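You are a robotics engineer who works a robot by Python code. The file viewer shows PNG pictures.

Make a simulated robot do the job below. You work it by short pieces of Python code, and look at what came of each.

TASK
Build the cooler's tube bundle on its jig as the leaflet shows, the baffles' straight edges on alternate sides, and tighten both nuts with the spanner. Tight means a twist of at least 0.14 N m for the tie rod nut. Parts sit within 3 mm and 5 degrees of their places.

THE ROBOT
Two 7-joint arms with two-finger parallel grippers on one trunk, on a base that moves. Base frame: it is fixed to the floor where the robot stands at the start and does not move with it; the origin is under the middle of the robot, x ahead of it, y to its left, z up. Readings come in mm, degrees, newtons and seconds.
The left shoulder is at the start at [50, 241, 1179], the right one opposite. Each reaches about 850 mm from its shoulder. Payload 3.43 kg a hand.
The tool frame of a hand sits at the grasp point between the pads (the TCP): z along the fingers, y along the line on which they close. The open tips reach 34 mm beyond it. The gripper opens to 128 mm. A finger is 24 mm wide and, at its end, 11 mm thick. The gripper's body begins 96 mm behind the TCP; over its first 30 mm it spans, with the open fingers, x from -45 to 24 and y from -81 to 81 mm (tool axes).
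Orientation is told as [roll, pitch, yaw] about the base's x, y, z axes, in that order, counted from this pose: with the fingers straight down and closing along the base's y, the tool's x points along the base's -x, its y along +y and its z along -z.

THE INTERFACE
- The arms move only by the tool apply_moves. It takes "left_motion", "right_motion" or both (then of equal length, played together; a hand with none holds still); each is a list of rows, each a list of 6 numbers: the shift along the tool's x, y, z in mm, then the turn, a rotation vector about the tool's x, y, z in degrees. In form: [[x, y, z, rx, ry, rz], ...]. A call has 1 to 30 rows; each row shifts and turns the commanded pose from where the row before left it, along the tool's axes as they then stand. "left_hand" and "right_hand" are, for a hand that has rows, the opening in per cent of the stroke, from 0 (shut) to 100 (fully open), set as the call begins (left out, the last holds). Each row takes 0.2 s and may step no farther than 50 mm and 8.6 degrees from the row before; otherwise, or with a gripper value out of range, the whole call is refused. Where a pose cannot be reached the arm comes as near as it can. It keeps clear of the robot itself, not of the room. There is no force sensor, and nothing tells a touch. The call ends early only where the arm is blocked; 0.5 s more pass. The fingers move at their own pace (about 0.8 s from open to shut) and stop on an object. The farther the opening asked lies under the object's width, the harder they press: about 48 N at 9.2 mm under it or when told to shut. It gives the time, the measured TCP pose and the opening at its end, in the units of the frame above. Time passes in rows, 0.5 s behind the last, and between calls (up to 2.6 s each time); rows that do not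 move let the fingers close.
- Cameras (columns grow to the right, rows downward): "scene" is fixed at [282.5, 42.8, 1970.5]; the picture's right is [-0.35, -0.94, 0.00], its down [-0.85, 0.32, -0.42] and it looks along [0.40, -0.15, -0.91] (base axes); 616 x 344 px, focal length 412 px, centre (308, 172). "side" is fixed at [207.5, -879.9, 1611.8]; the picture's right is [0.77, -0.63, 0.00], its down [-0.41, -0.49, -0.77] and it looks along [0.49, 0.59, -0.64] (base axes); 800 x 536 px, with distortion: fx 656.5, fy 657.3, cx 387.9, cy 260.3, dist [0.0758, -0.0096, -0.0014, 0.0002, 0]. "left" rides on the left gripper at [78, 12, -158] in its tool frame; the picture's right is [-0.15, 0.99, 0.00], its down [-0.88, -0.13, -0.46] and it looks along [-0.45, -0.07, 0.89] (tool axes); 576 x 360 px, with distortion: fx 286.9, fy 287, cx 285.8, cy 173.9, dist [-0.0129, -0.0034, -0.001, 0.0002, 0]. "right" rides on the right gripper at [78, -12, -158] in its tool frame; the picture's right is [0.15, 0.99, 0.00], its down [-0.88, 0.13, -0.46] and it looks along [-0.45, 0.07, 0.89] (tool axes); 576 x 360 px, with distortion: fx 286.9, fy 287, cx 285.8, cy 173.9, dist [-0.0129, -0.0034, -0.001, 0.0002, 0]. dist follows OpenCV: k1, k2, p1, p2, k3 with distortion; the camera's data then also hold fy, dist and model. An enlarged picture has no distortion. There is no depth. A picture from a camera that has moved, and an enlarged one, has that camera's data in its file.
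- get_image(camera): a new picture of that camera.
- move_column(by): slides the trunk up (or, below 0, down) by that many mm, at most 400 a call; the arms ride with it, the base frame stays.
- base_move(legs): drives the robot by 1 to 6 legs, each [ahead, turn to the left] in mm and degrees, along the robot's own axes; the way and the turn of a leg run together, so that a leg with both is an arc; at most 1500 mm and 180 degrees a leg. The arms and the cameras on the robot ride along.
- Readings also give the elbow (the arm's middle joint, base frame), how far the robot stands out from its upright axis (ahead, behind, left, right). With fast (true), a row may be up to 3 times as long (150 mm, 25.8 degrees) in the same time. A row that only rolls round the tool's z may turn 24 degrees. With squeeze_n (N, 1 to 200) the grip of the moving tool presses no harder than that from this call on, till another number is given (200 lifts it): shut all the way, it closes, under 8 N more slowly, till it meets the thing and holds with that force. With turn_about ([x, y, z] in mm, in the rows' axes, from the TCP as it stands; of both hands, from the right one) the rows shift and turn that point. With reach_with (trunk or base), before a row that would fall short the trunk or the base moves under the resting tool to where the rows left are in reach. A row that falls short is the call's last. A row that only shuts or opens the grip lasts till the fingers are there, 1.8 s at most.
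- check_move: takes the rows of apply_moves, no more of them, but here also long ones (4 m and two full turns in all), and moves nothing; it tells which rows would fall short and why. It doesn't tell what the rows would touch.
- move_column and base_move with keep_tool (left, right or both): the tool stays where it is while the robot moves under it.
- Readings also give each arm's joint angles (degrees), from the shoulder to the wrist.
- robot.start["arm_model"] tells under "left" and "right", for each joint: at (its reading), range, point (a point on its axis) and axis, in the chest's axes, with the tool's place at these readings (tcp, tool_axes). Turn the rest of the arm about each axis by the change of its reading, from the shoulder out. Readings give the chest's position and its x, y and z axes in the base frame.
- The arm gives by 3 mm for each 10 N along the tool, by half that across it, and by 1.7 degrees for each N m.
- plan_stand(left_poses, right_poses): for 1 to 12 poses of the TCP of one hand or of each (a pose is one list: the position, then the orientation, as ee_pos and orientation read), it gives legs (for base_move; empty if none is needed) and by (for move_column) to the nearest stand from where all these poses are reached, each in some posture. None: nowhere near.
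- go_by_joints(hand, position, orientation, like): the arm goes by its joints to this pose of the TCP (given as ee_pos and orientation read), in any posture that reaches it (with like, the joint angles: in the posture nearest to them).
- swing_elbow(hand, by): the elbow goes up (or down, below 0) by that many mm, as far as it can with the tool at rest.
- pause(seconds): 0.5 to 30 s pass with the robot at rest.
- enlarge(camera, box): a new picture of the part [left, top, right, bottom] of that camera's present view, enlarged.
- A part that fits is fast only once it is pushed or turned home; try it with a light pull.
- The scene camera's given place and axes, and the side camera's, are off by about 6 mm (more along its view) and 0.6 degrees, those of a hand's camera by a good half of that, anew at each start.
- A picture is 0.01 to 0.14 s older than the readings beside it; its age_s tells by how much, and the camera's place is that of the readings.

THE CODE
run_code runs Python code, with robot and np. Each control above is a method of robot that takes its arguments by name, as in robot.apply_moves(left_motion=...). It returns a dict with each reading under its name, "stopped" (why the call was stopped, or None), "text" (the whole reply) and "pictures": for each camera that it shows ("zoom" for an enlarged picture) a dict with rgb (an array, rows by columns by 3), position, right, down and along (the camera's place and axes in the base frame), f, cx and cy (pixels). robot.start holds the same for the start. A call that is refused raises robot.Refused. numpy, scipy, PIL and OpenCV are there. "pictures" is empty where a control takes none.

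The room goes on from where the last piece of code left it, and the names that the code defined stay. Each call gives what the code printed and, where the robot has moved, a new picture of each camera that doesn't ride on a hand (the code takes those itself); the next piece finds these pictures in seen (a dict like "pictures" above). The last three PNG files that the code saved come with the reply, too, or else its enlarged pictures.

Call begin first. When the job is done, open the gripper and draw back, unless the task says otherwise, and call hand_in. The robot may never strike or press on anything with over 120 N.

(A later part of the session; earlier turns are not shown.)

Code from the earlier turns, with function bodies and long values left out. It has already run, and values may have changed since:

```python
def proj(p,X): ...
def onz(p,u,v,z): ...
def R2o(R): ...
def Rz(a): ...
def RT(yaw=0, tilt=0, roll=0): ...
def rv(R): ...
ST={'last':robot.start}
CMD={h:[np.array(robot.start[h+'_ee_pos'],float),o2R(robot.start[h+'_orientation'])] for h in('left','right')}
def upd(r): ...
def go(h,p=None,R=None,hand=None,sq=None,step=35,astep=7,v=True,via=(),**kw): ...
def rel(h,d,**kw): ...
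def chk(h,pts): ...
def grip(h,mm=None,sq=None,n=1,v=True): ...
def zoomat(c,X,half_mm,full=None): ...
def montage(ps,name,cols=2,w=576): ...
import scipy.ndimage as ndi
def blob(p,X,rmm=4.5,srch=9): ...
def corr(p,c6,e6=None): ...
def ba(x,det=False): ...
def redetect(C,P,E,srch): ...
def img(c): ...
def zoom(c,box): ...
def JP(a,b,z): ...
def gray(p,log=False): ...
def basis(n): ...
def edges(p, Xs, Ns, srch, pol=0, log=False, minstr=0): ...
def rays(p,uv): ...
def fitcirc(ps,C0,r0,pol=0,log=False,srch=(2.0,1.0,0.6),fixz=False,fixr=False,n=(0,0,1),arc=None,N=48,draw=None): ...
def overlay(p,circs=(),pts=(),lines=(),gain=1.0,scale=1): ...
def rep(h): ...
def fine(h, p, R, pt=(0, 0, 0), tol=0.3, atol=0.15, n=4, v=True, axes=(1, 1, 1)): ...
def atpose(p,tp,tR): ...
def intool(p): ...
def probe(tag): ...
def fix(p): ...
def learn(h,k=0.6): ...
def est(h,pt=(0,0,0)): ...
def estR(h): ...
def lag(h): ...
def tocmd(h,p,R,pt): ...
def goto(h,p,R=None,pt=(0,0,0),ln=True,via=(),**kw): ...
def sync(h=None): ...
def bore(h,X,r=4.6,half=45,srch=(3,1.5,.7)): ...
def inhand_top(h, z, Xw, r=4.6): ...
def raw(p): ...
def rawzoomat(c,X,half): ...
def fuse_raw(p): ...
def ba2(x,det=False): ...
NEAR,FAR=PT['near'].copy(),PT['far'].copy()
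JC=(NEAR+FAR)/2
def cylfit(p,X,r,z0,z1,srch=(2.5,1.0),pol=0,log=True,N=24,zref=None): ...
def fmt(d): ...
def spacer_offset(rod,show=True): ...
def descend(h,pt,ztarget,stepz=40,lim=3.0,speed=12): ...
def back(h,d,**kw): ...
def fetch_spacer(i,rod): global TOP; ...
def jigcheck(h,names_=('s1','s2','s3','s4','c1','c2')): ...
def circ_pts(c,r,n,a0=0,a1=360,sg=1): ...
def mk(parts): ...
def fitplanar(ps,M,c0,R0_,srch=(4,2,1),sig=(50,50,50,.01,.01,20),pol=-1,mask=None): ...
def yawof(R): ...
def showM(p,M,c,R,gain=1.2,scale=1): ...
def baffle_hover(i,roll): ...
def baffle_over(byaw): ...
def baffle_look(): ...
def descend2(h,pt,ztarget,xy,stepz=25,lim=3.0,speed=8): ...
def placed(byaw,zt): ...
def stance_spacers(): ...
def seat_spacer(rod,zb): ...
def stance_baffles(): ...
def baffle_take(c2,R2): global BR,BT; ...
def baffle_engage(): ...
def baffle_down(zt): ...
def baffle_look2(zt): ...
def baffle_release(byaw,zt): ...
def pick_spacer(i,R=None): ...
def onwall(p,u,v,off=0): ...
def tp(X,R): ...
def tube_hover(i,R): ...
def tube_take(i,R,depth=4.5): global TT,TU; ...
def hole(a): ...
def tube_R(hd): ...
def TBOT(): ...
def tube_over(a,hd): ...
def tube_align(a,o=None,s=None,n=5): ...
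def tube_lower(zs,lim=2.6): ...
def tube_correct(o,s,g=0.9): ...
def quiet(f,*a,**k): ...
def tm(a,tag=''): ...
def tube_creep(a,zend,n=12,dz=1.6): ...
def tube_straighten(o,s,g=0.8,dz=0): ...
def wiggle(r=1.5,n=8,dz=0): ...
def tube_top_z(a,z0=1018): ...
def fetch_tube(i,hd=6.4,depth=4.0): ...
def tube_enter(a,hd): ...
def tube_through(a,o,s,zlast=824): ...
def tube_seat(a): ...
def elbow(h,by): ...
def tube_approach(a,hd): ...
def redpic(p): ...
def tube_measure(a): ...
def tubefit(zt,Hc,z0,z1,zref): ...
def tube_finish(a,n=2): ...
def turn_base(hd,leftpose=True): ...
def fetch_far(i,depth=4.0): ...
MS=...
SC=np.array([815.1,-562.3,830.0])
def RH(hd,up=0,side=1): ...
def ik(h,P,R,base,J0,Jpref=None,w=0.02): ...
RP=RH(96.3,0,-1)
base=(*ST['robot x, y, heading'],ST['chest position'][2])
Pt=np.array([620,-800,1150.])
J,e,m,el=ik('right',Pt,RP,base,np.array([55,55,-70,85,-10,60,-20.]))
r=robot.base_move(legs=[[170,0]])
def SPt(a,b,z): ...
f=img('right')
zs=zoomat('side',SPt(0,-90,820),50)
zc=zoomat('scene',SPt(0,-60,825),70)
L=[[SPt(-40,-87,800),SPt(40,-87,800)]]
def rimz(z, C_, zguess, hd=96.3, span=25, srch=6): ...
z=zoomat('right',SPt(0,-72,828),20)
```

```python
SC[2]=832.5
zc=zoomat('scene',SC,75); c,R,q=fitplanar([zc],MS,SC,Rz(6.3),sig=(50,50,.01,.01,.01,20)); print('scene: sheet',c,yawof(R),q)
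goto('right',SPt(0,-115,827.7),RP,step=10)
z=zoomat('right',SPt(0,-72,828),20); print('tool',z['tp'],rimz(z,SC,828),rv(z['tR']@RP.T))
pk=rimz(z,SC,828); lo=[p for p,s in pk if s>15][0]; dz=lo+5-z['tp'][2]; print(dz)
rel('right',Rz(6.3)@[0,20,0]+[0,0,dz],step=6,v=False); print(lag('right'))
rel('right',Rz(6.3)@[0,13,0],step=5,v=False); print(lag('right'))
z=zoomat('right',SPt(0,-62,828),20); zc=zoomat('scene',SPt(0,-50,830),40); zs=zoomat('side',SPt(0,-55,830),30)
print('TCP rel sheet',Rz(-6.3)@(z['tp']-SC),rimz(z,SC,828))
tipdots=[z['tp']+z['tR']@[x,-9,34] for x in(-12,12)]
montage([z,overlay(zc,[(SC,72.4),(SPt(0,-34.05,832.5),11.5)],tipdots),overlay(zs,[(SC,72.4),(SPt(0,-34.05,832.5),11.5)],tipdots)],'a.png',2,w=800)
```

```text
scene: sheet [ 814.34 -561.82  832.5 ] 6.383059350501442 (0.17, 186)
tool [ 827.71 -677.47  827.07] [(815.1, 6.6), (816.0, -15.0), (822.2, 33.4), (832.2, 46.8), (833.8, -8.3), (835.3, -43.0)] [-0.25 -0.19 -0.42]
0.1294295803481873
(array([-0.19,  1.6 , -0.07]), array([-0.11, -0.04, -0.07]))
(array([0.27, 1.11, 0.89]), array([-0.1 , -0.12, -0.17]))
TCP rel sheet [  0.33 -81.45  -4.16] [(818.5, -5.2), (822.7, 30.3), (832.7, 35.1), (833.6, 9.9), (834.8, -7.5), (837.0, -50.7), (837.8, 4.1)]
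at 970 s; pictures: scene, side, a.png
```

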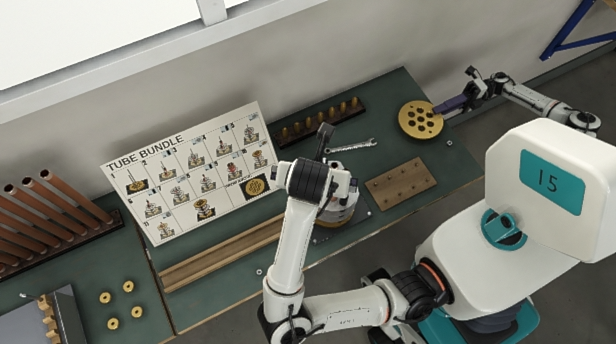

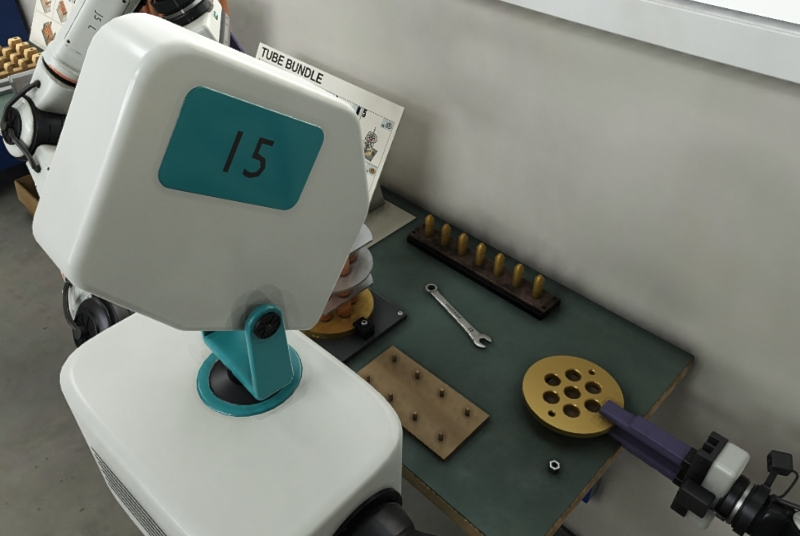

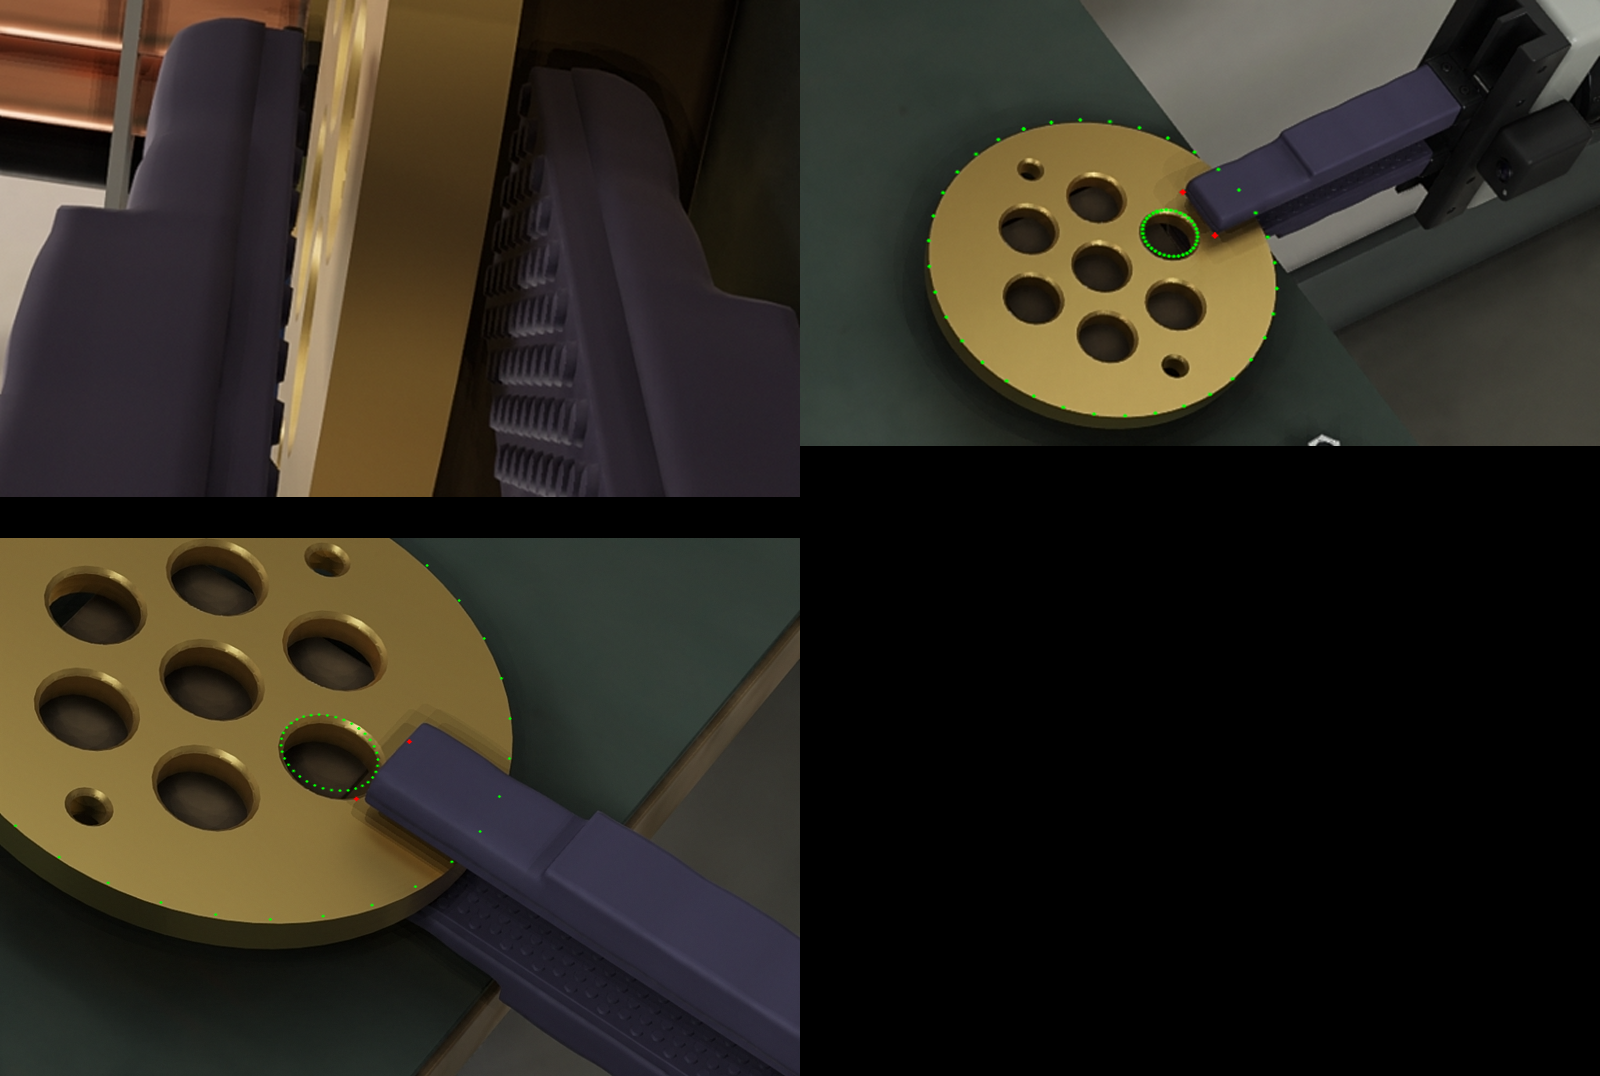

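```python
grip('right',0,sq=200); learn('right',0.7)
f0=img('right'); z0=zoomat('right',SC,60,f0); zc0=zoomat('scene',SPt(0,-40,832),40)
SHT=f0['tR'].T@(SC-f0['tp']); SHR=f0['tR'].T@Rz(6.35); print(SHT)
rel('right',[0,0,6],step=2,v=False); print(lag('right')); z1=zoomat('right',SC,60)
rel('right',[0,0,8],step=2,v=False); print(lag('right'),ST['right_opening']); z2=zoomat('right',SC+[0,0,8],60)
montage([zc0,z0,z1,z2],'a.png',2,w=800)
```

```text
right opening 9.9
[-1.78 -6.06 81.98]
(array([-0.46, -0.53, -1.93]), array([-1.51, -0.18,  0.04]))
(array([ 0.92, -0.81, -0.36]), array([-0.02, -0.08,  0.12])) 9.9
at 975 s; pictures: scene, side, a.png
```

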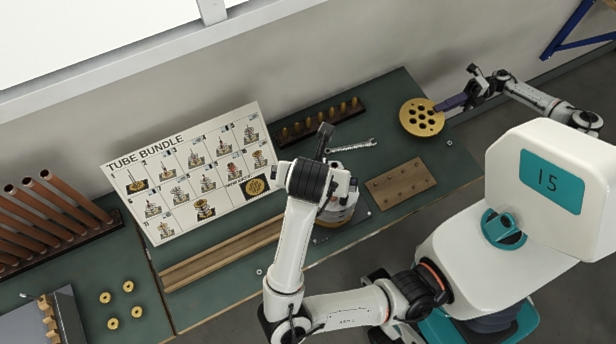

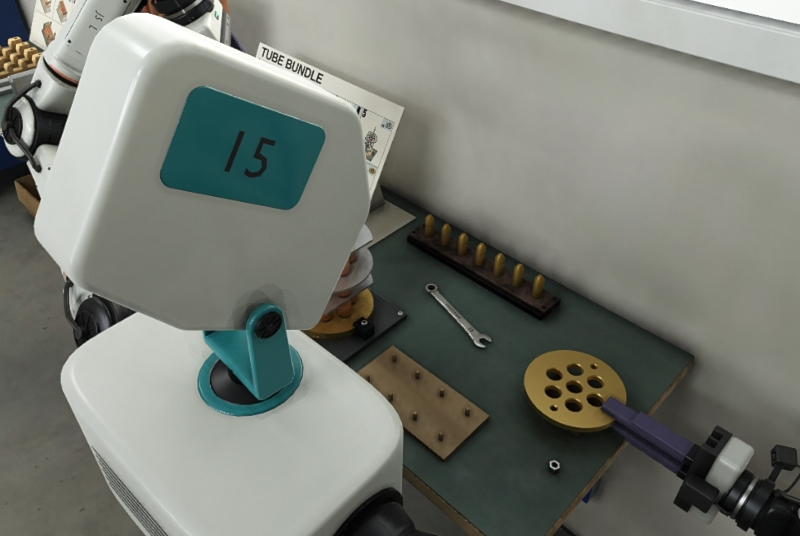

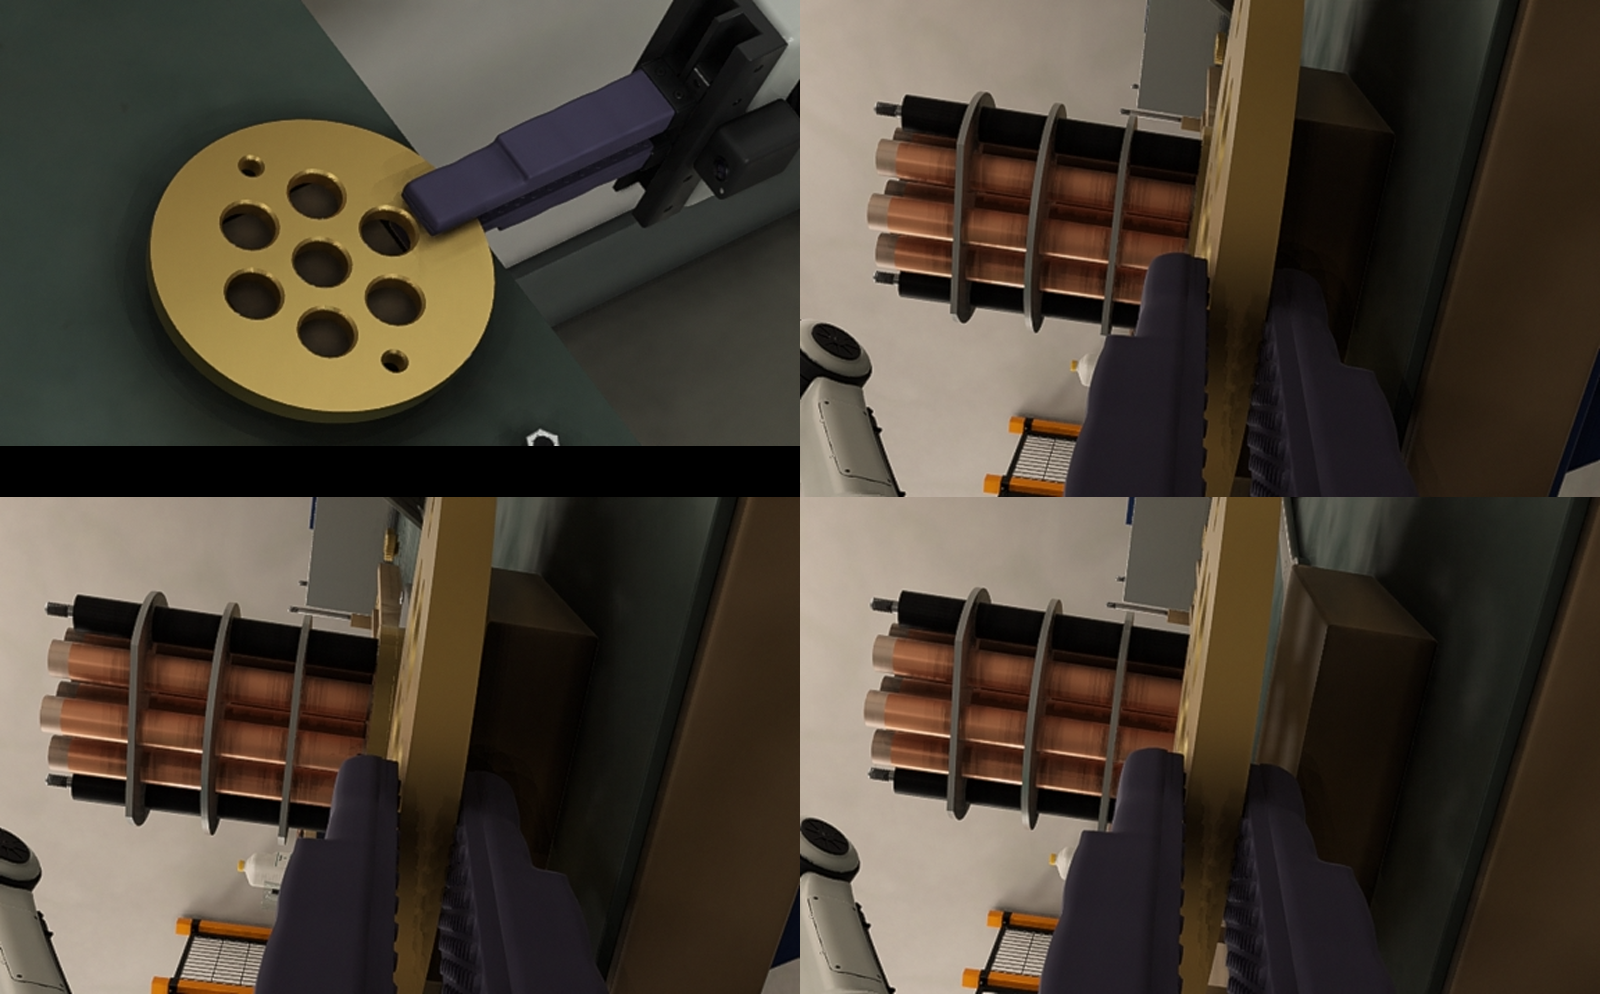

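```python
def sheet_edge(z=None):
    # sheet's top plane in the tool frame from the edge-on view: returns pictures only
    return zoomat('right',est('right',SHT),60)
rel('right',[0,0,40],step=6,v=False); learn('right'); a=sheet_edge()
upd(robot.pause(seconds=4)); b=sheet_edge(); print('change',np.abs(a['rgb'].astype(float)-b['rgb']).mean(),ST['right_opening'])
f=img('right'); X=f['tp']+f['tR']@SHT
zc=zoomat('scene',X,75); zs=zoomat('side',X,65)
c,R,q=fitplanar([zc,zs],MS,X,f['tR']@SHR,srch=(5,2,1),sig=(50,50,50,5,5,20)); print('in tool',f['tR'].T@(c-f['tp']),'rot',rv(R@Rz(-6.35)),q,'tool rot',rv(f['tR']@RP.T))
montage([overlay(b,[(X,72.4,f['tR']@SHR[:,2])]),showM(zc,MS,c,R),showM(zs,MS,c,R)],'a.png',2,w=800)
```

```text
change 5.422138487999172 9.9
in tool [-0.64 -4.19 81.13] rot [-0.54 -0.24  0.21] (0.21, 356) tool rot [-0.21 -0.18 -0.32]
at 982 s; pictures: scene, side, a.png
```

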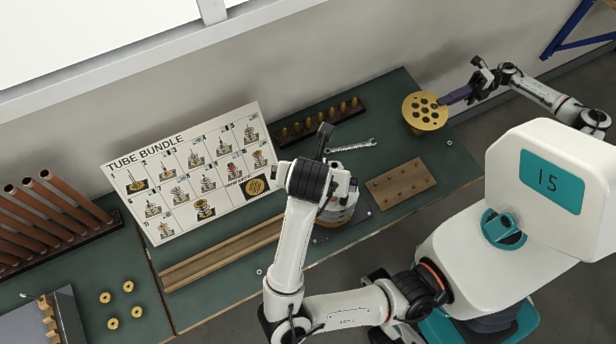

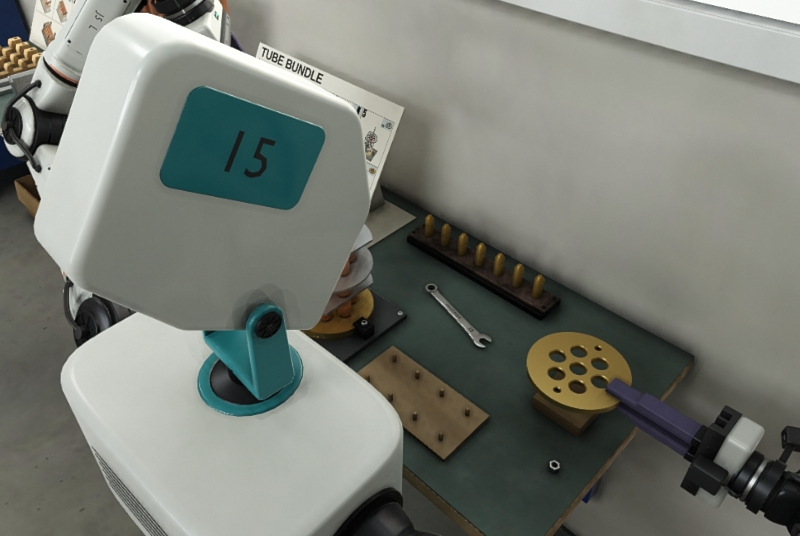

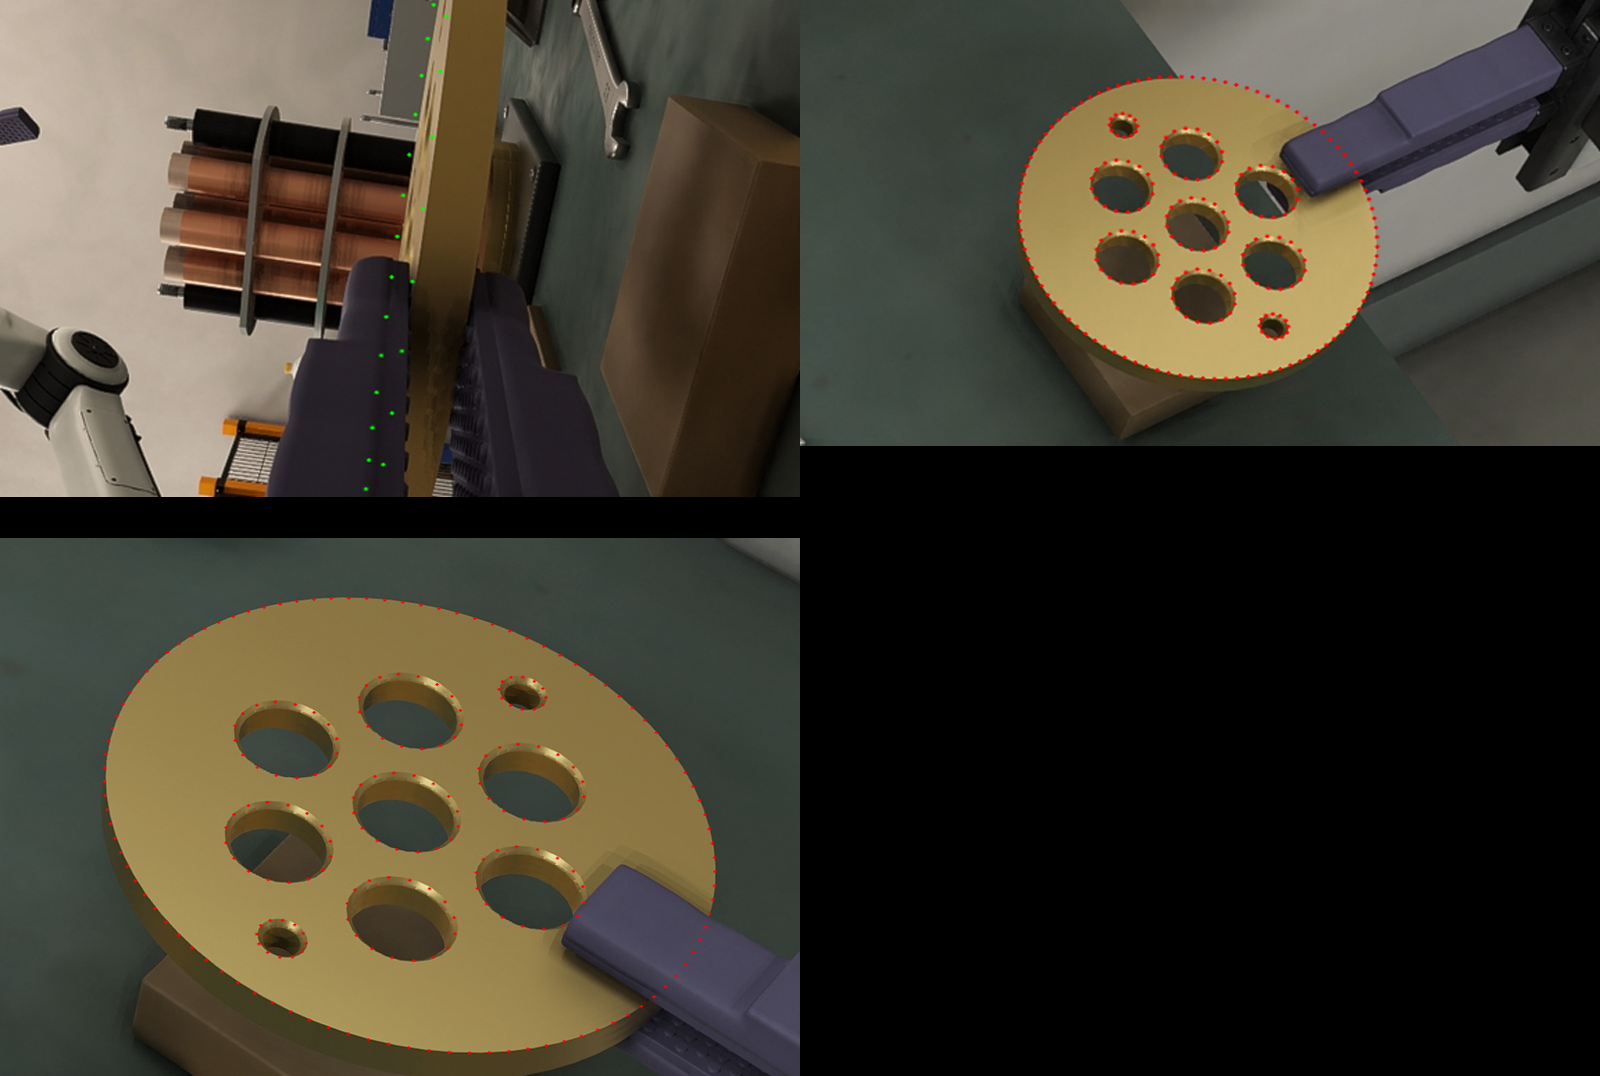

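```python
import inspect
rep('right'); rep('left')
print(SHT, SHR)
pl=img('left'); pr=img('right'); 
montage([pl['rgb'],pr['rgb']],'a.png',2,700) if False else None
```

```text
right at [ 824.2 -642.7  880.1] [ -89.7    0.2 -174. ] err [ 0.1   0.22 -0.98] [-0.38 -0.03 -0.15] open 9.9 J [62, 63, -74, 73, -7, 79, -13] elb [566, -946, 951]
left at [ 600.4 -103.9 1180.6] [  0.   24.9 149.8] err [ 2.25  0.08 -0.02] [0.05 0.18 0.02] open 128.0 J [151, 63, -91, 92, -54, 115, 7] elb [363, 54, 1158]
[-1.78 -6.06 81.98] [[ 1.   -0.01  0.  ]
 [ 0.   -0.   -1.  ]
 [ 0.01  1.   -0.  ]]
at 982 s; pictures: none, as the robot has not moved
```

```python
pl=img('left'); pr=img('right')
try:
    montage([pl,pr],'a.png',2,700)
except Exception as e:
    print(e); montage([pl['rgb'],pr['rgb']],'a.png',2,700)
```

```text
at 982 s; pictures: a.png
```

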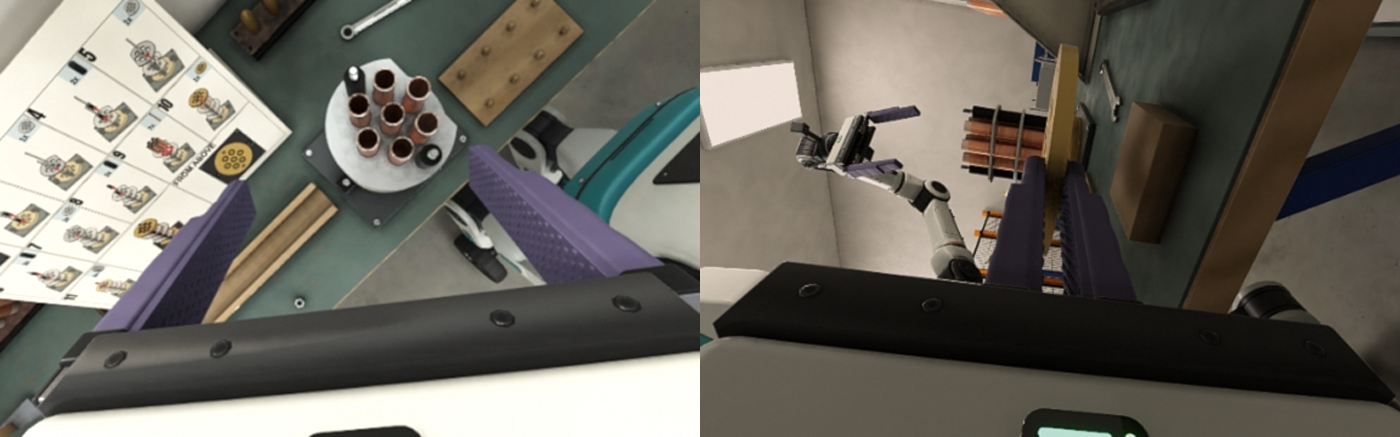

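```python
SHT=np.array([-0.64,-4.6,81.1])
print(est('right',SHT), R2o(estR('right')@SHR))
p=est('right',SHT)
Rn=estR('right')
chk('right',[(CMD['right'][0]+[0,0,175],None),(JP(0,-82,1056),None),(JP(0,-82,1011),None)])
goto('right',[p[0],p[1],1062],Rn,pt=SHT,step=25)
rep('right')
```

```text
[ 815.19 -562.82  884.96] [-179.94    0.07 -173.56]
every row is in reach
right at [ 824.7 -641.1 1060.4] [ -89.9    0.1 -174. ] err [0.6  1.82 2.28] [-0.19  0.09 -0.15] open 9.9 J [82, 66, -71, 79, -8, 77, 11] elb [564, -958, 1004]
at 984 s; pictures: scene, side
```

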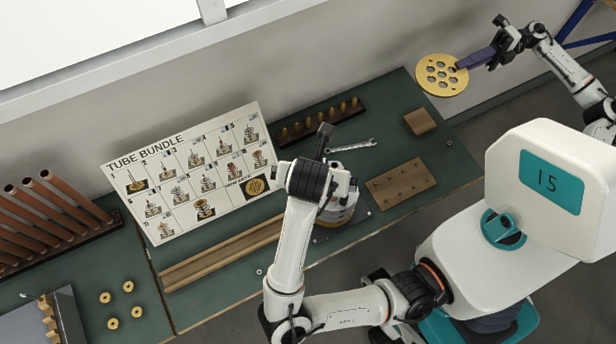

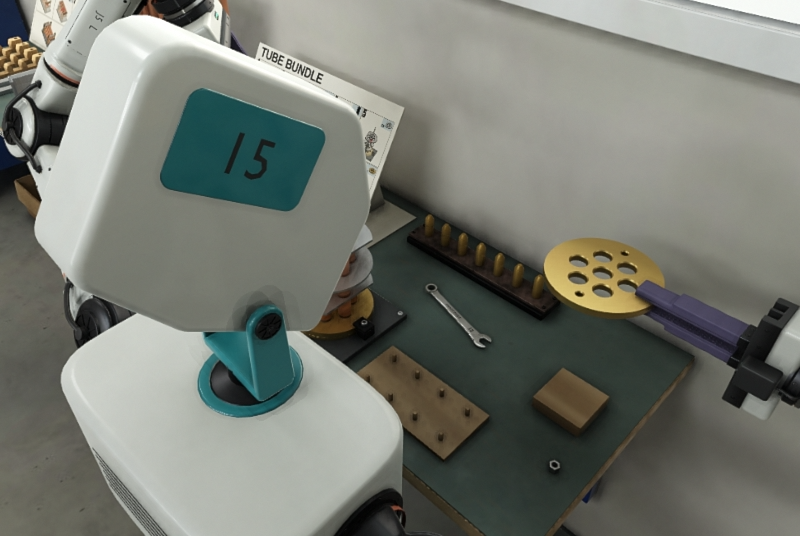

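```python
z1=zoom('left',[60,40,250,160]); z2=zoom('left',[0,130,190,250]); z3=zoom('scene',[130,150,280,250])
montage([z1,z2],'a.png',1,1100); montage([z3],'b.png',1,1100)
```

```text
at 984 s; pictures: a.png, b.png
```

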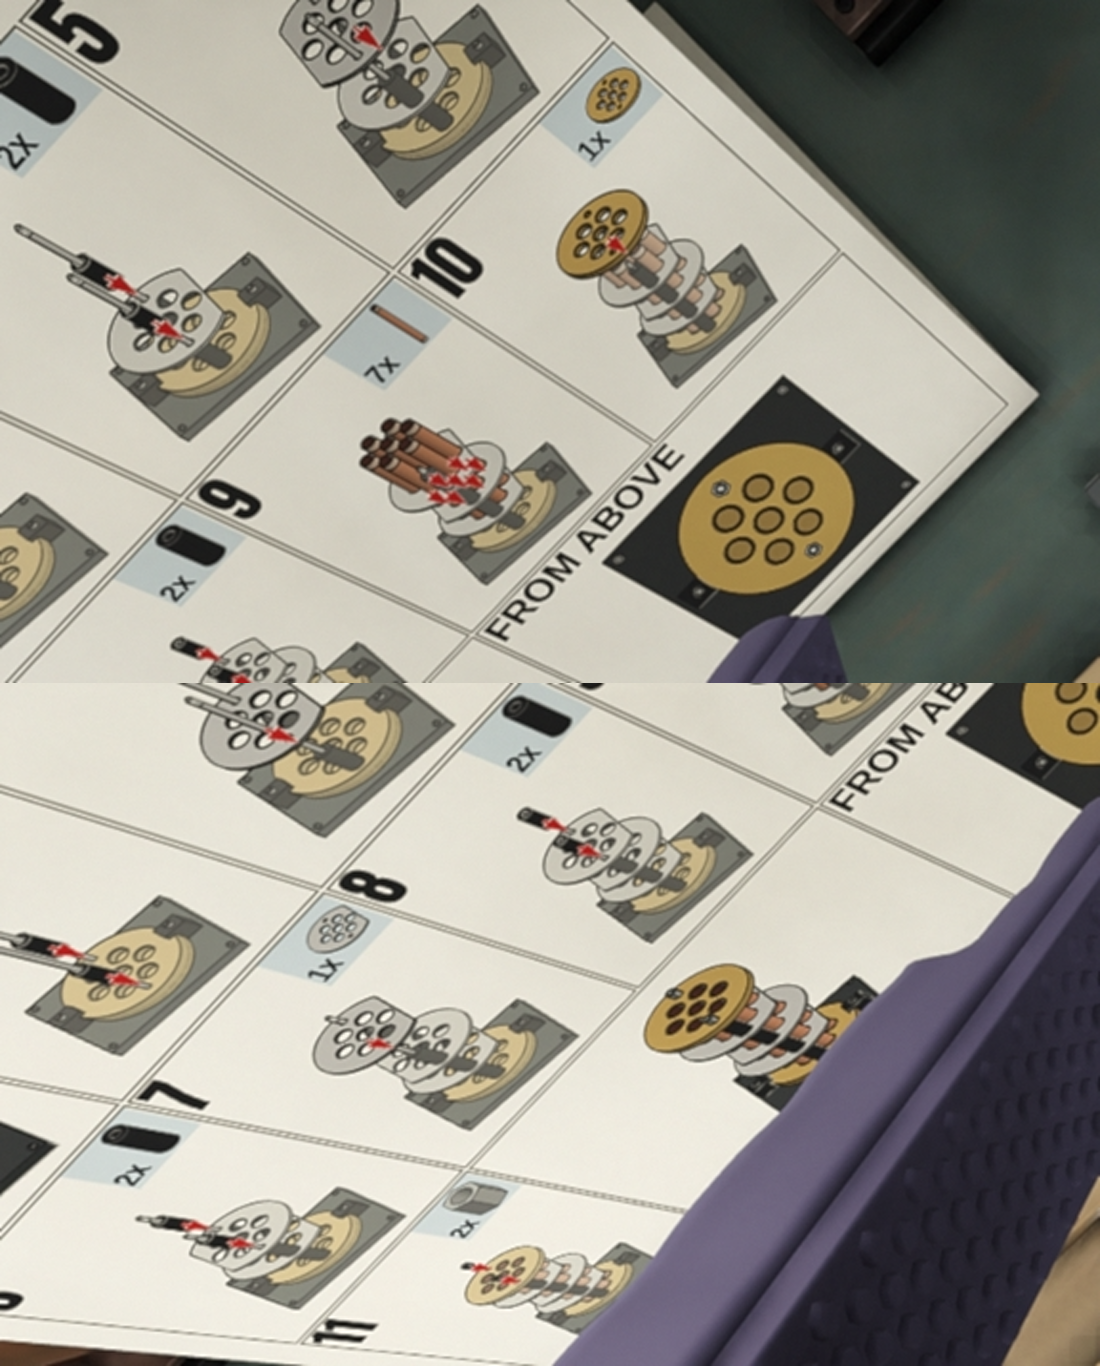

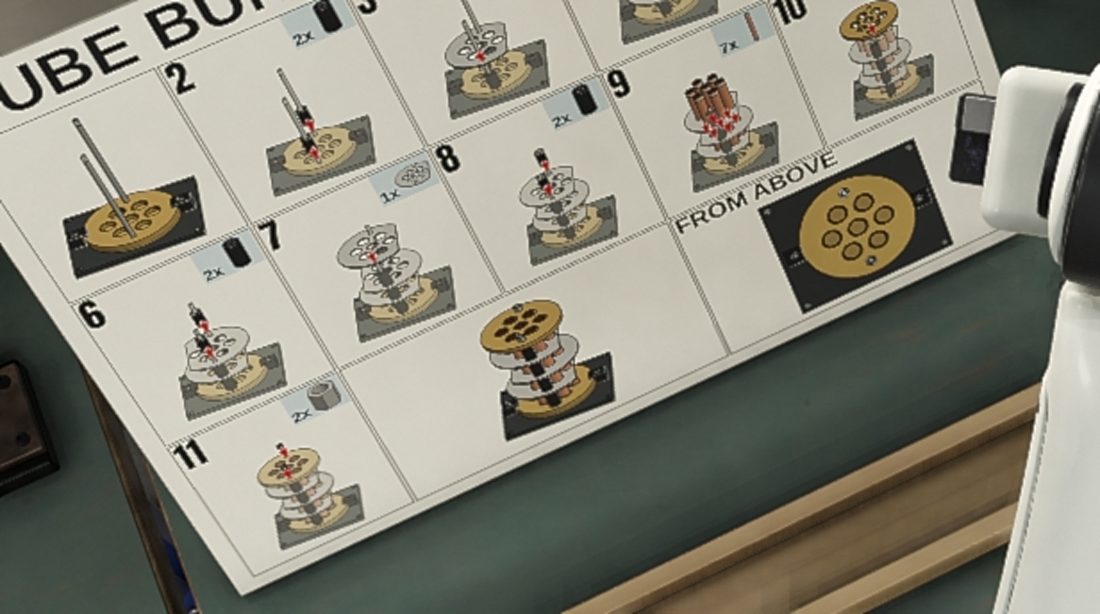

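```python
RPS=RH(96.3,0,-1)
goto('right',JP(0,-60,1062),RPS,pt=SHT,step=25)
goto('right',JP(0,0,1060),RPS,pt=SHT,step=15)
rep('right')
def sheetmeas(show=True,half=85):
    c0=est('right',SHT); R0=estR('right')@SHR
    ps=[zoomat('left',c0,half)]
    c,R,q=fitplanar(ps,MS,c0,R0,srch=(4,2,1),sig=(50,50,.7,.5,.5,20))
    return ps,c,R,q
ps,c,R,q=sheetmeas()
print(c,yawof(R),R[:,2],q, est('right',SHT), JC)
montage([showM(ps[0],MS,c,R)],'a.png',1,1100)
```

```text
right at [ 660.8 -257.5 1055.7] [ -89.8    0.  -173.7] err [ 1.41  0.52 -0.22] [-0.26  0.04 -0.07] open 9.9 J [95, 29, -89, 114, -18, 4, 24] elb [680, -794, 1047]
[ 649.83 -176.92 1059.  ] 6.870118787720028 [0. 0. 1.] (0.11, 173) [ 650.73 -177.73 1059.88] [ 651.26 -178.03 1025.25]
at 991 s; pictures: scene, side, a.png
```

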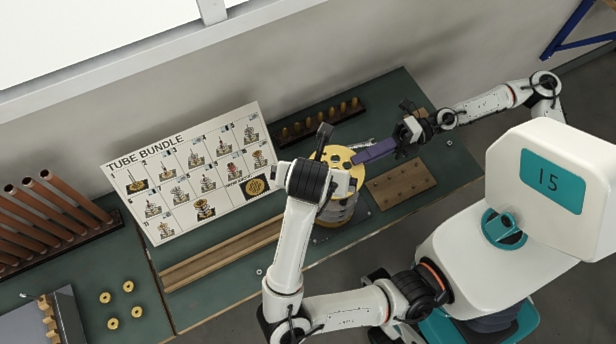

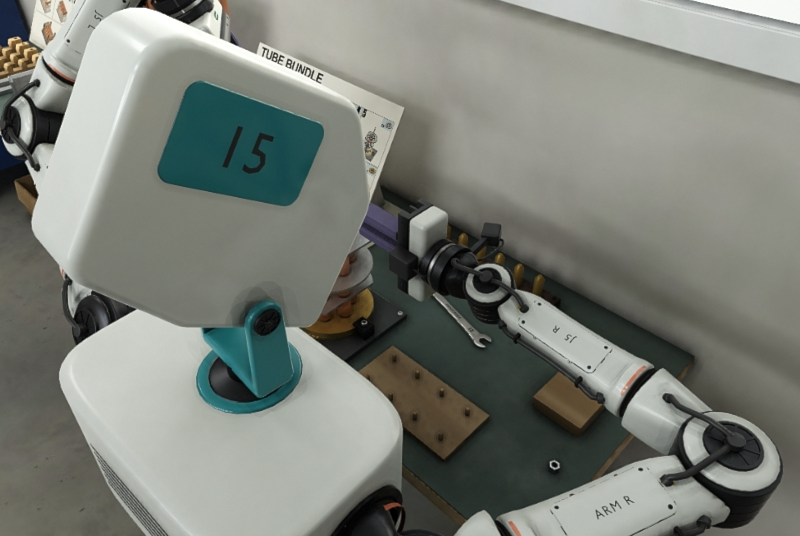

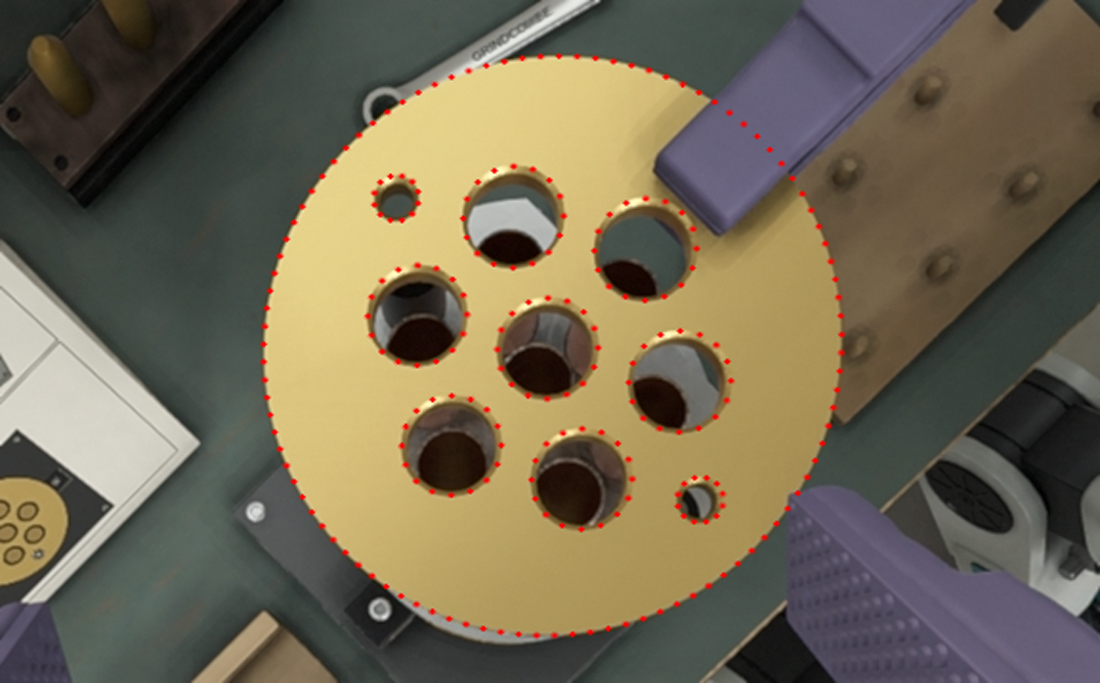

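```python
goto('right',JP(0,-140,1062),RPS,pt=SHT,step=25)
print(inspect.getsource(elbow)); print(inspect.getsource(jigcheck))
elbow('right',110)
rep('right')
pz=zoomat('left',[JC[0],JC[1],1017],75)
res=[]
for a in [None,30,90,150,210,270,330]:
    h_=hole(a)
    o=fitcirc([pz],[h_[0],h_[1],1017.5],11.0,fixz=True)
    print(a,o, np.array(o[0][:2])-h_[:2])
for nm,P in (('N',NEAR),('F',FAR)):
    o=fitcirc([zoomat('left',[P[0],P[1],1025.25],20)],[P[0],P[1],1025.25],3.0,fixz=True); print(nm,o,np.array(o[0][:2])-P[:2])
montage([overlay(pz,pts=[[NEAR[0],NEAR[1],1025.25],[FAR[0],FAR[1],1025.25]],circs=[([*hole(a)[:2],1017.5],11) for a in [None,30,90,150,210,270,330]])],'a.png',1,1100)
```

```text
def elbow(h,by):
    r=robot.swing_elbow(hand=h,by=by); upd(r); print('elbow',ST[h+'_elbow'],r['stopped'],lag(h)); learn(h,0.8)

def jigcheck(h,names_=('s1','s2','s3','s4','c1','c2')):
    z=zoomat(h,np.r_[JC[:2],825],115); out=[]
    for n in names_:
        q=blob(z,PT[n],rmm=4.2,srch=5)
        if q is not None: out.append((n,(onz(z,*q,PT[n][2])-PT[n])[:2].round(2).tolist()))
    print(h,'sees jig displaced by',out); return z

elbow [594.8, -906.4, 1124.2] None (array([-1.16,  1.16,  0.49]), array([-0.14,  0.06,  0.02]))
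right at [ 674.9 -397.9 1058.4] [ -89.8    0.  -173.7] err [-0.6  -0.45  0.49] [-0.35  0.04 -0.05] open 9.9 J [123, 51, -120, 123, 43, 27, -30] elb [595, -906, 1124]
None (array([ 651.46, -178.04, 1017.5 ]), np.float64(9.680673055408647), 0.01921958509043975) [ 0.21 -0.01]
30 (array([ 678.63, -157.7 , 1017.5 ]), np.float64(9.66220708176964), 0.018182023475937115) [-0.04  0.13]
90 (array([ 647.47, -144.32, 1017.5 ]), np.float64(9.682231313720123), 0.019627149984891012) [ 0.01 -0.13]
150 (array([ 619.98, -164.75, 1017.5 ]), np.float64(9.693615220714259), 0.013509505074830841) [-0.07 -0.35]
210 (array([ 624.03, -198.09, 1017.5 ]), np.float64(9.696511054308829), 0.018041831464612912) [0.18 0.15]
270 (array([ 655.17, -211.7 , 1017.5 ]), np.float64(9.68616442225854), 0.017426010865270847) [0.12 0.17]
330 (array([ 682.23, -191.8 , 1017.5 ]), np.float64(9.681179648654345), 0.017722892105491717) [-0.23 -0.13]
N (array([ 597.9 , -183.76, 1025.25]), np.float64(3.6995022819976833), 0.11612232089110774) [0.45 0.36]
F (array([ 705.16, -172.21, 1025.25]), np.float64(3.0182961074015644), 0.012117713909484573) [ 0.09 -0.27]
at 995 s; pictures: scene, side, a.png
```

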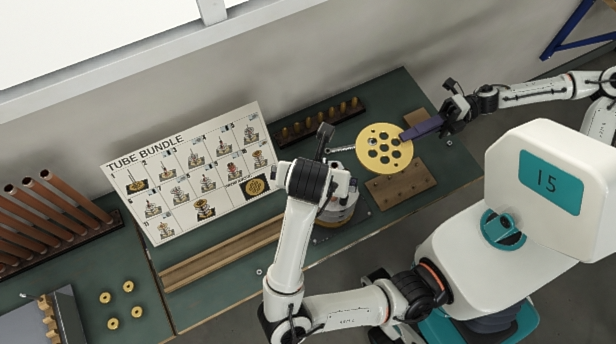

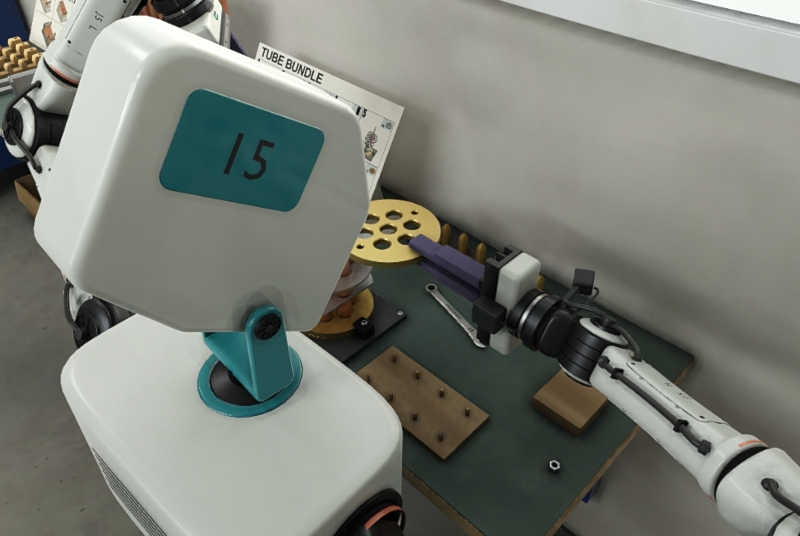

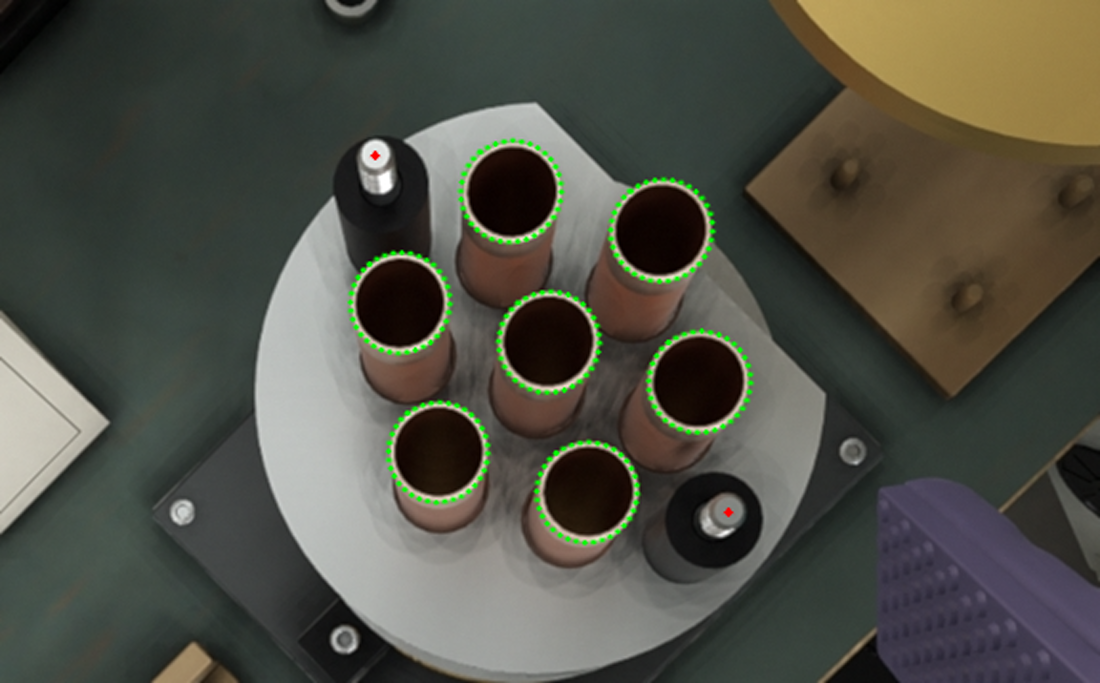

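```python
goto('right',JP(0,-30,1058),RPS,pt=SHT,step=20)
goto('right',JP(0.5,-1,1048),RPS,pt=SHT,step=8)
rep('right')
def sheetmeas(half=85,sz=3):
    c0=est('right',SHT); R0=estR('right')@SHR
    ps=[zoomat('left',c0,half)]
    c,R,q=fitplanar(ps,MS,c0,R0,srch=(4,2,1),sig=(50,50,sz,2,2,20))
    d=c[:2]-JC[:2]
    print('sheet',c.round(2),'d',d.round(2),'yaw',round(yawof(R),2),'n',np.degrees(R[:2,2]).round(2),q,'est',c0.round(1),'cam',ps[0]['position'].round(1))
    return ps,c,R
ps,c,R=sheetmeas()
zr=zoom('right',[150,0,420,200])
montage([showM(ps[0],MS,c,R),zr],'a.png',1,1000)
```

```text
right at [ 662.8 -260.7 1043.5] [ -90.4    0.2 -173.8] err [ 0.44 -1.12  0.81] [ 0.07  0.05 -0.14] open 9.9 J [101, 29, -98, 114, 64, 8, -57] elb [677, -795, 1072]
sheet [ 651.93 -179.3  1048.04] d [ 0.67 -1.26] yaw 6.85 n [ 0.14 -0.35] (0.07, 165) est [ 652.3 -179.8 1048.3] cam [ 600.1 -111.  1356.4]
at 1001 s; pictures: scene, side, a.png
```

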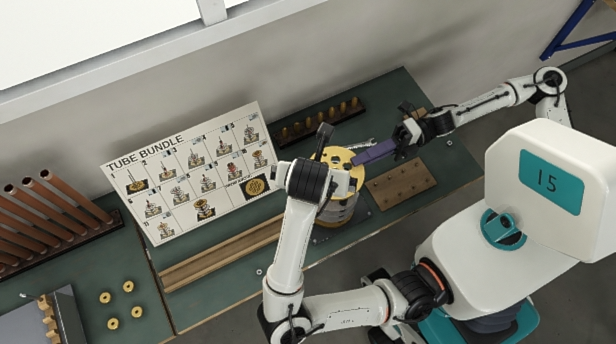

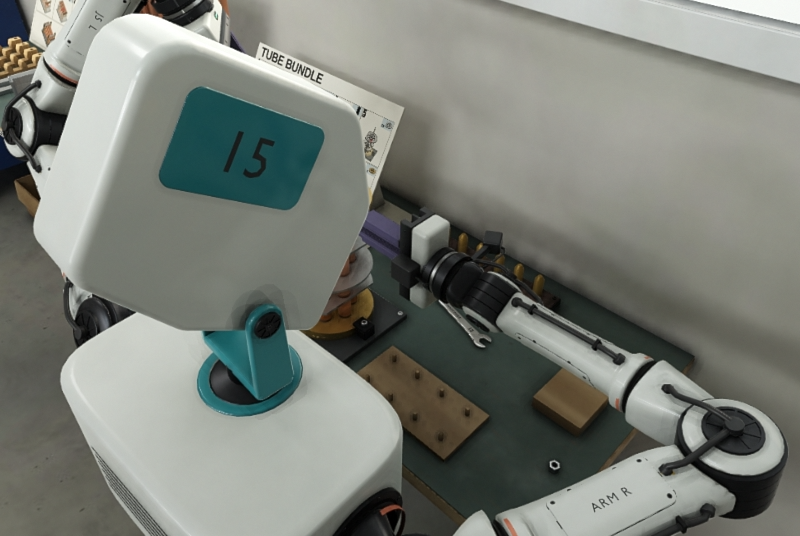

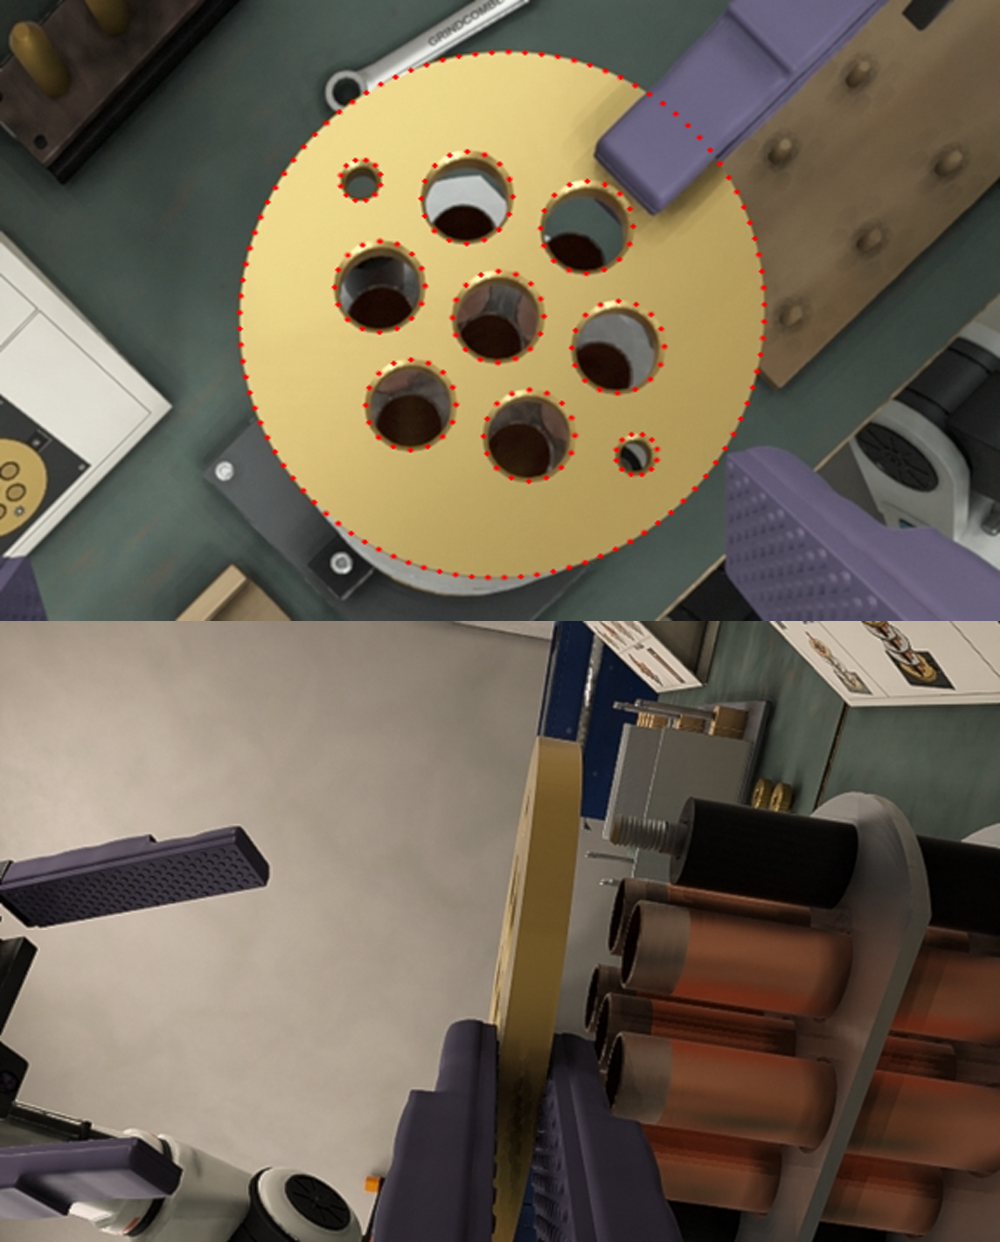

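```python
def sheetstep(c,R,z,k=0.8,kyaw=0.8,step=3):
    d=np.r_[JC[:2]-c[:2],0]*k; d[2]=z-c[2]
    dy=(6.43-yawof(R))*kyaw
    cp,cR=CMD['right']; pc=cp+cR@SHT; Rn=Rz(dy)@cR
    go('right',pc+d-Rn@SHT,Rn,step=step,v=False)
sheetstep(c,R,1039)
rep('right')
ps,c,R=sheetmeas()
print(lag('right'))
```

```text
right at [ 661.  -258.8 1033.9] [ -90.4    0.2 -173.8] err [-0.35 -0.17  0.25] [0.07 0.05 0.2 ] open 9.9 J [99, 29, -97, 114, 64, 7, -58] elb [681, -793, 1058]
sheet [ 651.49 -177.43 1038.6 ] d [0.23 0.6 ] yaw 6.78 n [ 0.07 -0.2 ] (0.07, 161) est [ 651.8 -178.8 1039.2] cam [ 600.1 -111.  1356.4]
(array([-0.73,  0.55, -0.86]), array([ 0.03, -0.03,  0.27]))
at 1002 s; pictures: scene, side, 3980_zoom.png
```

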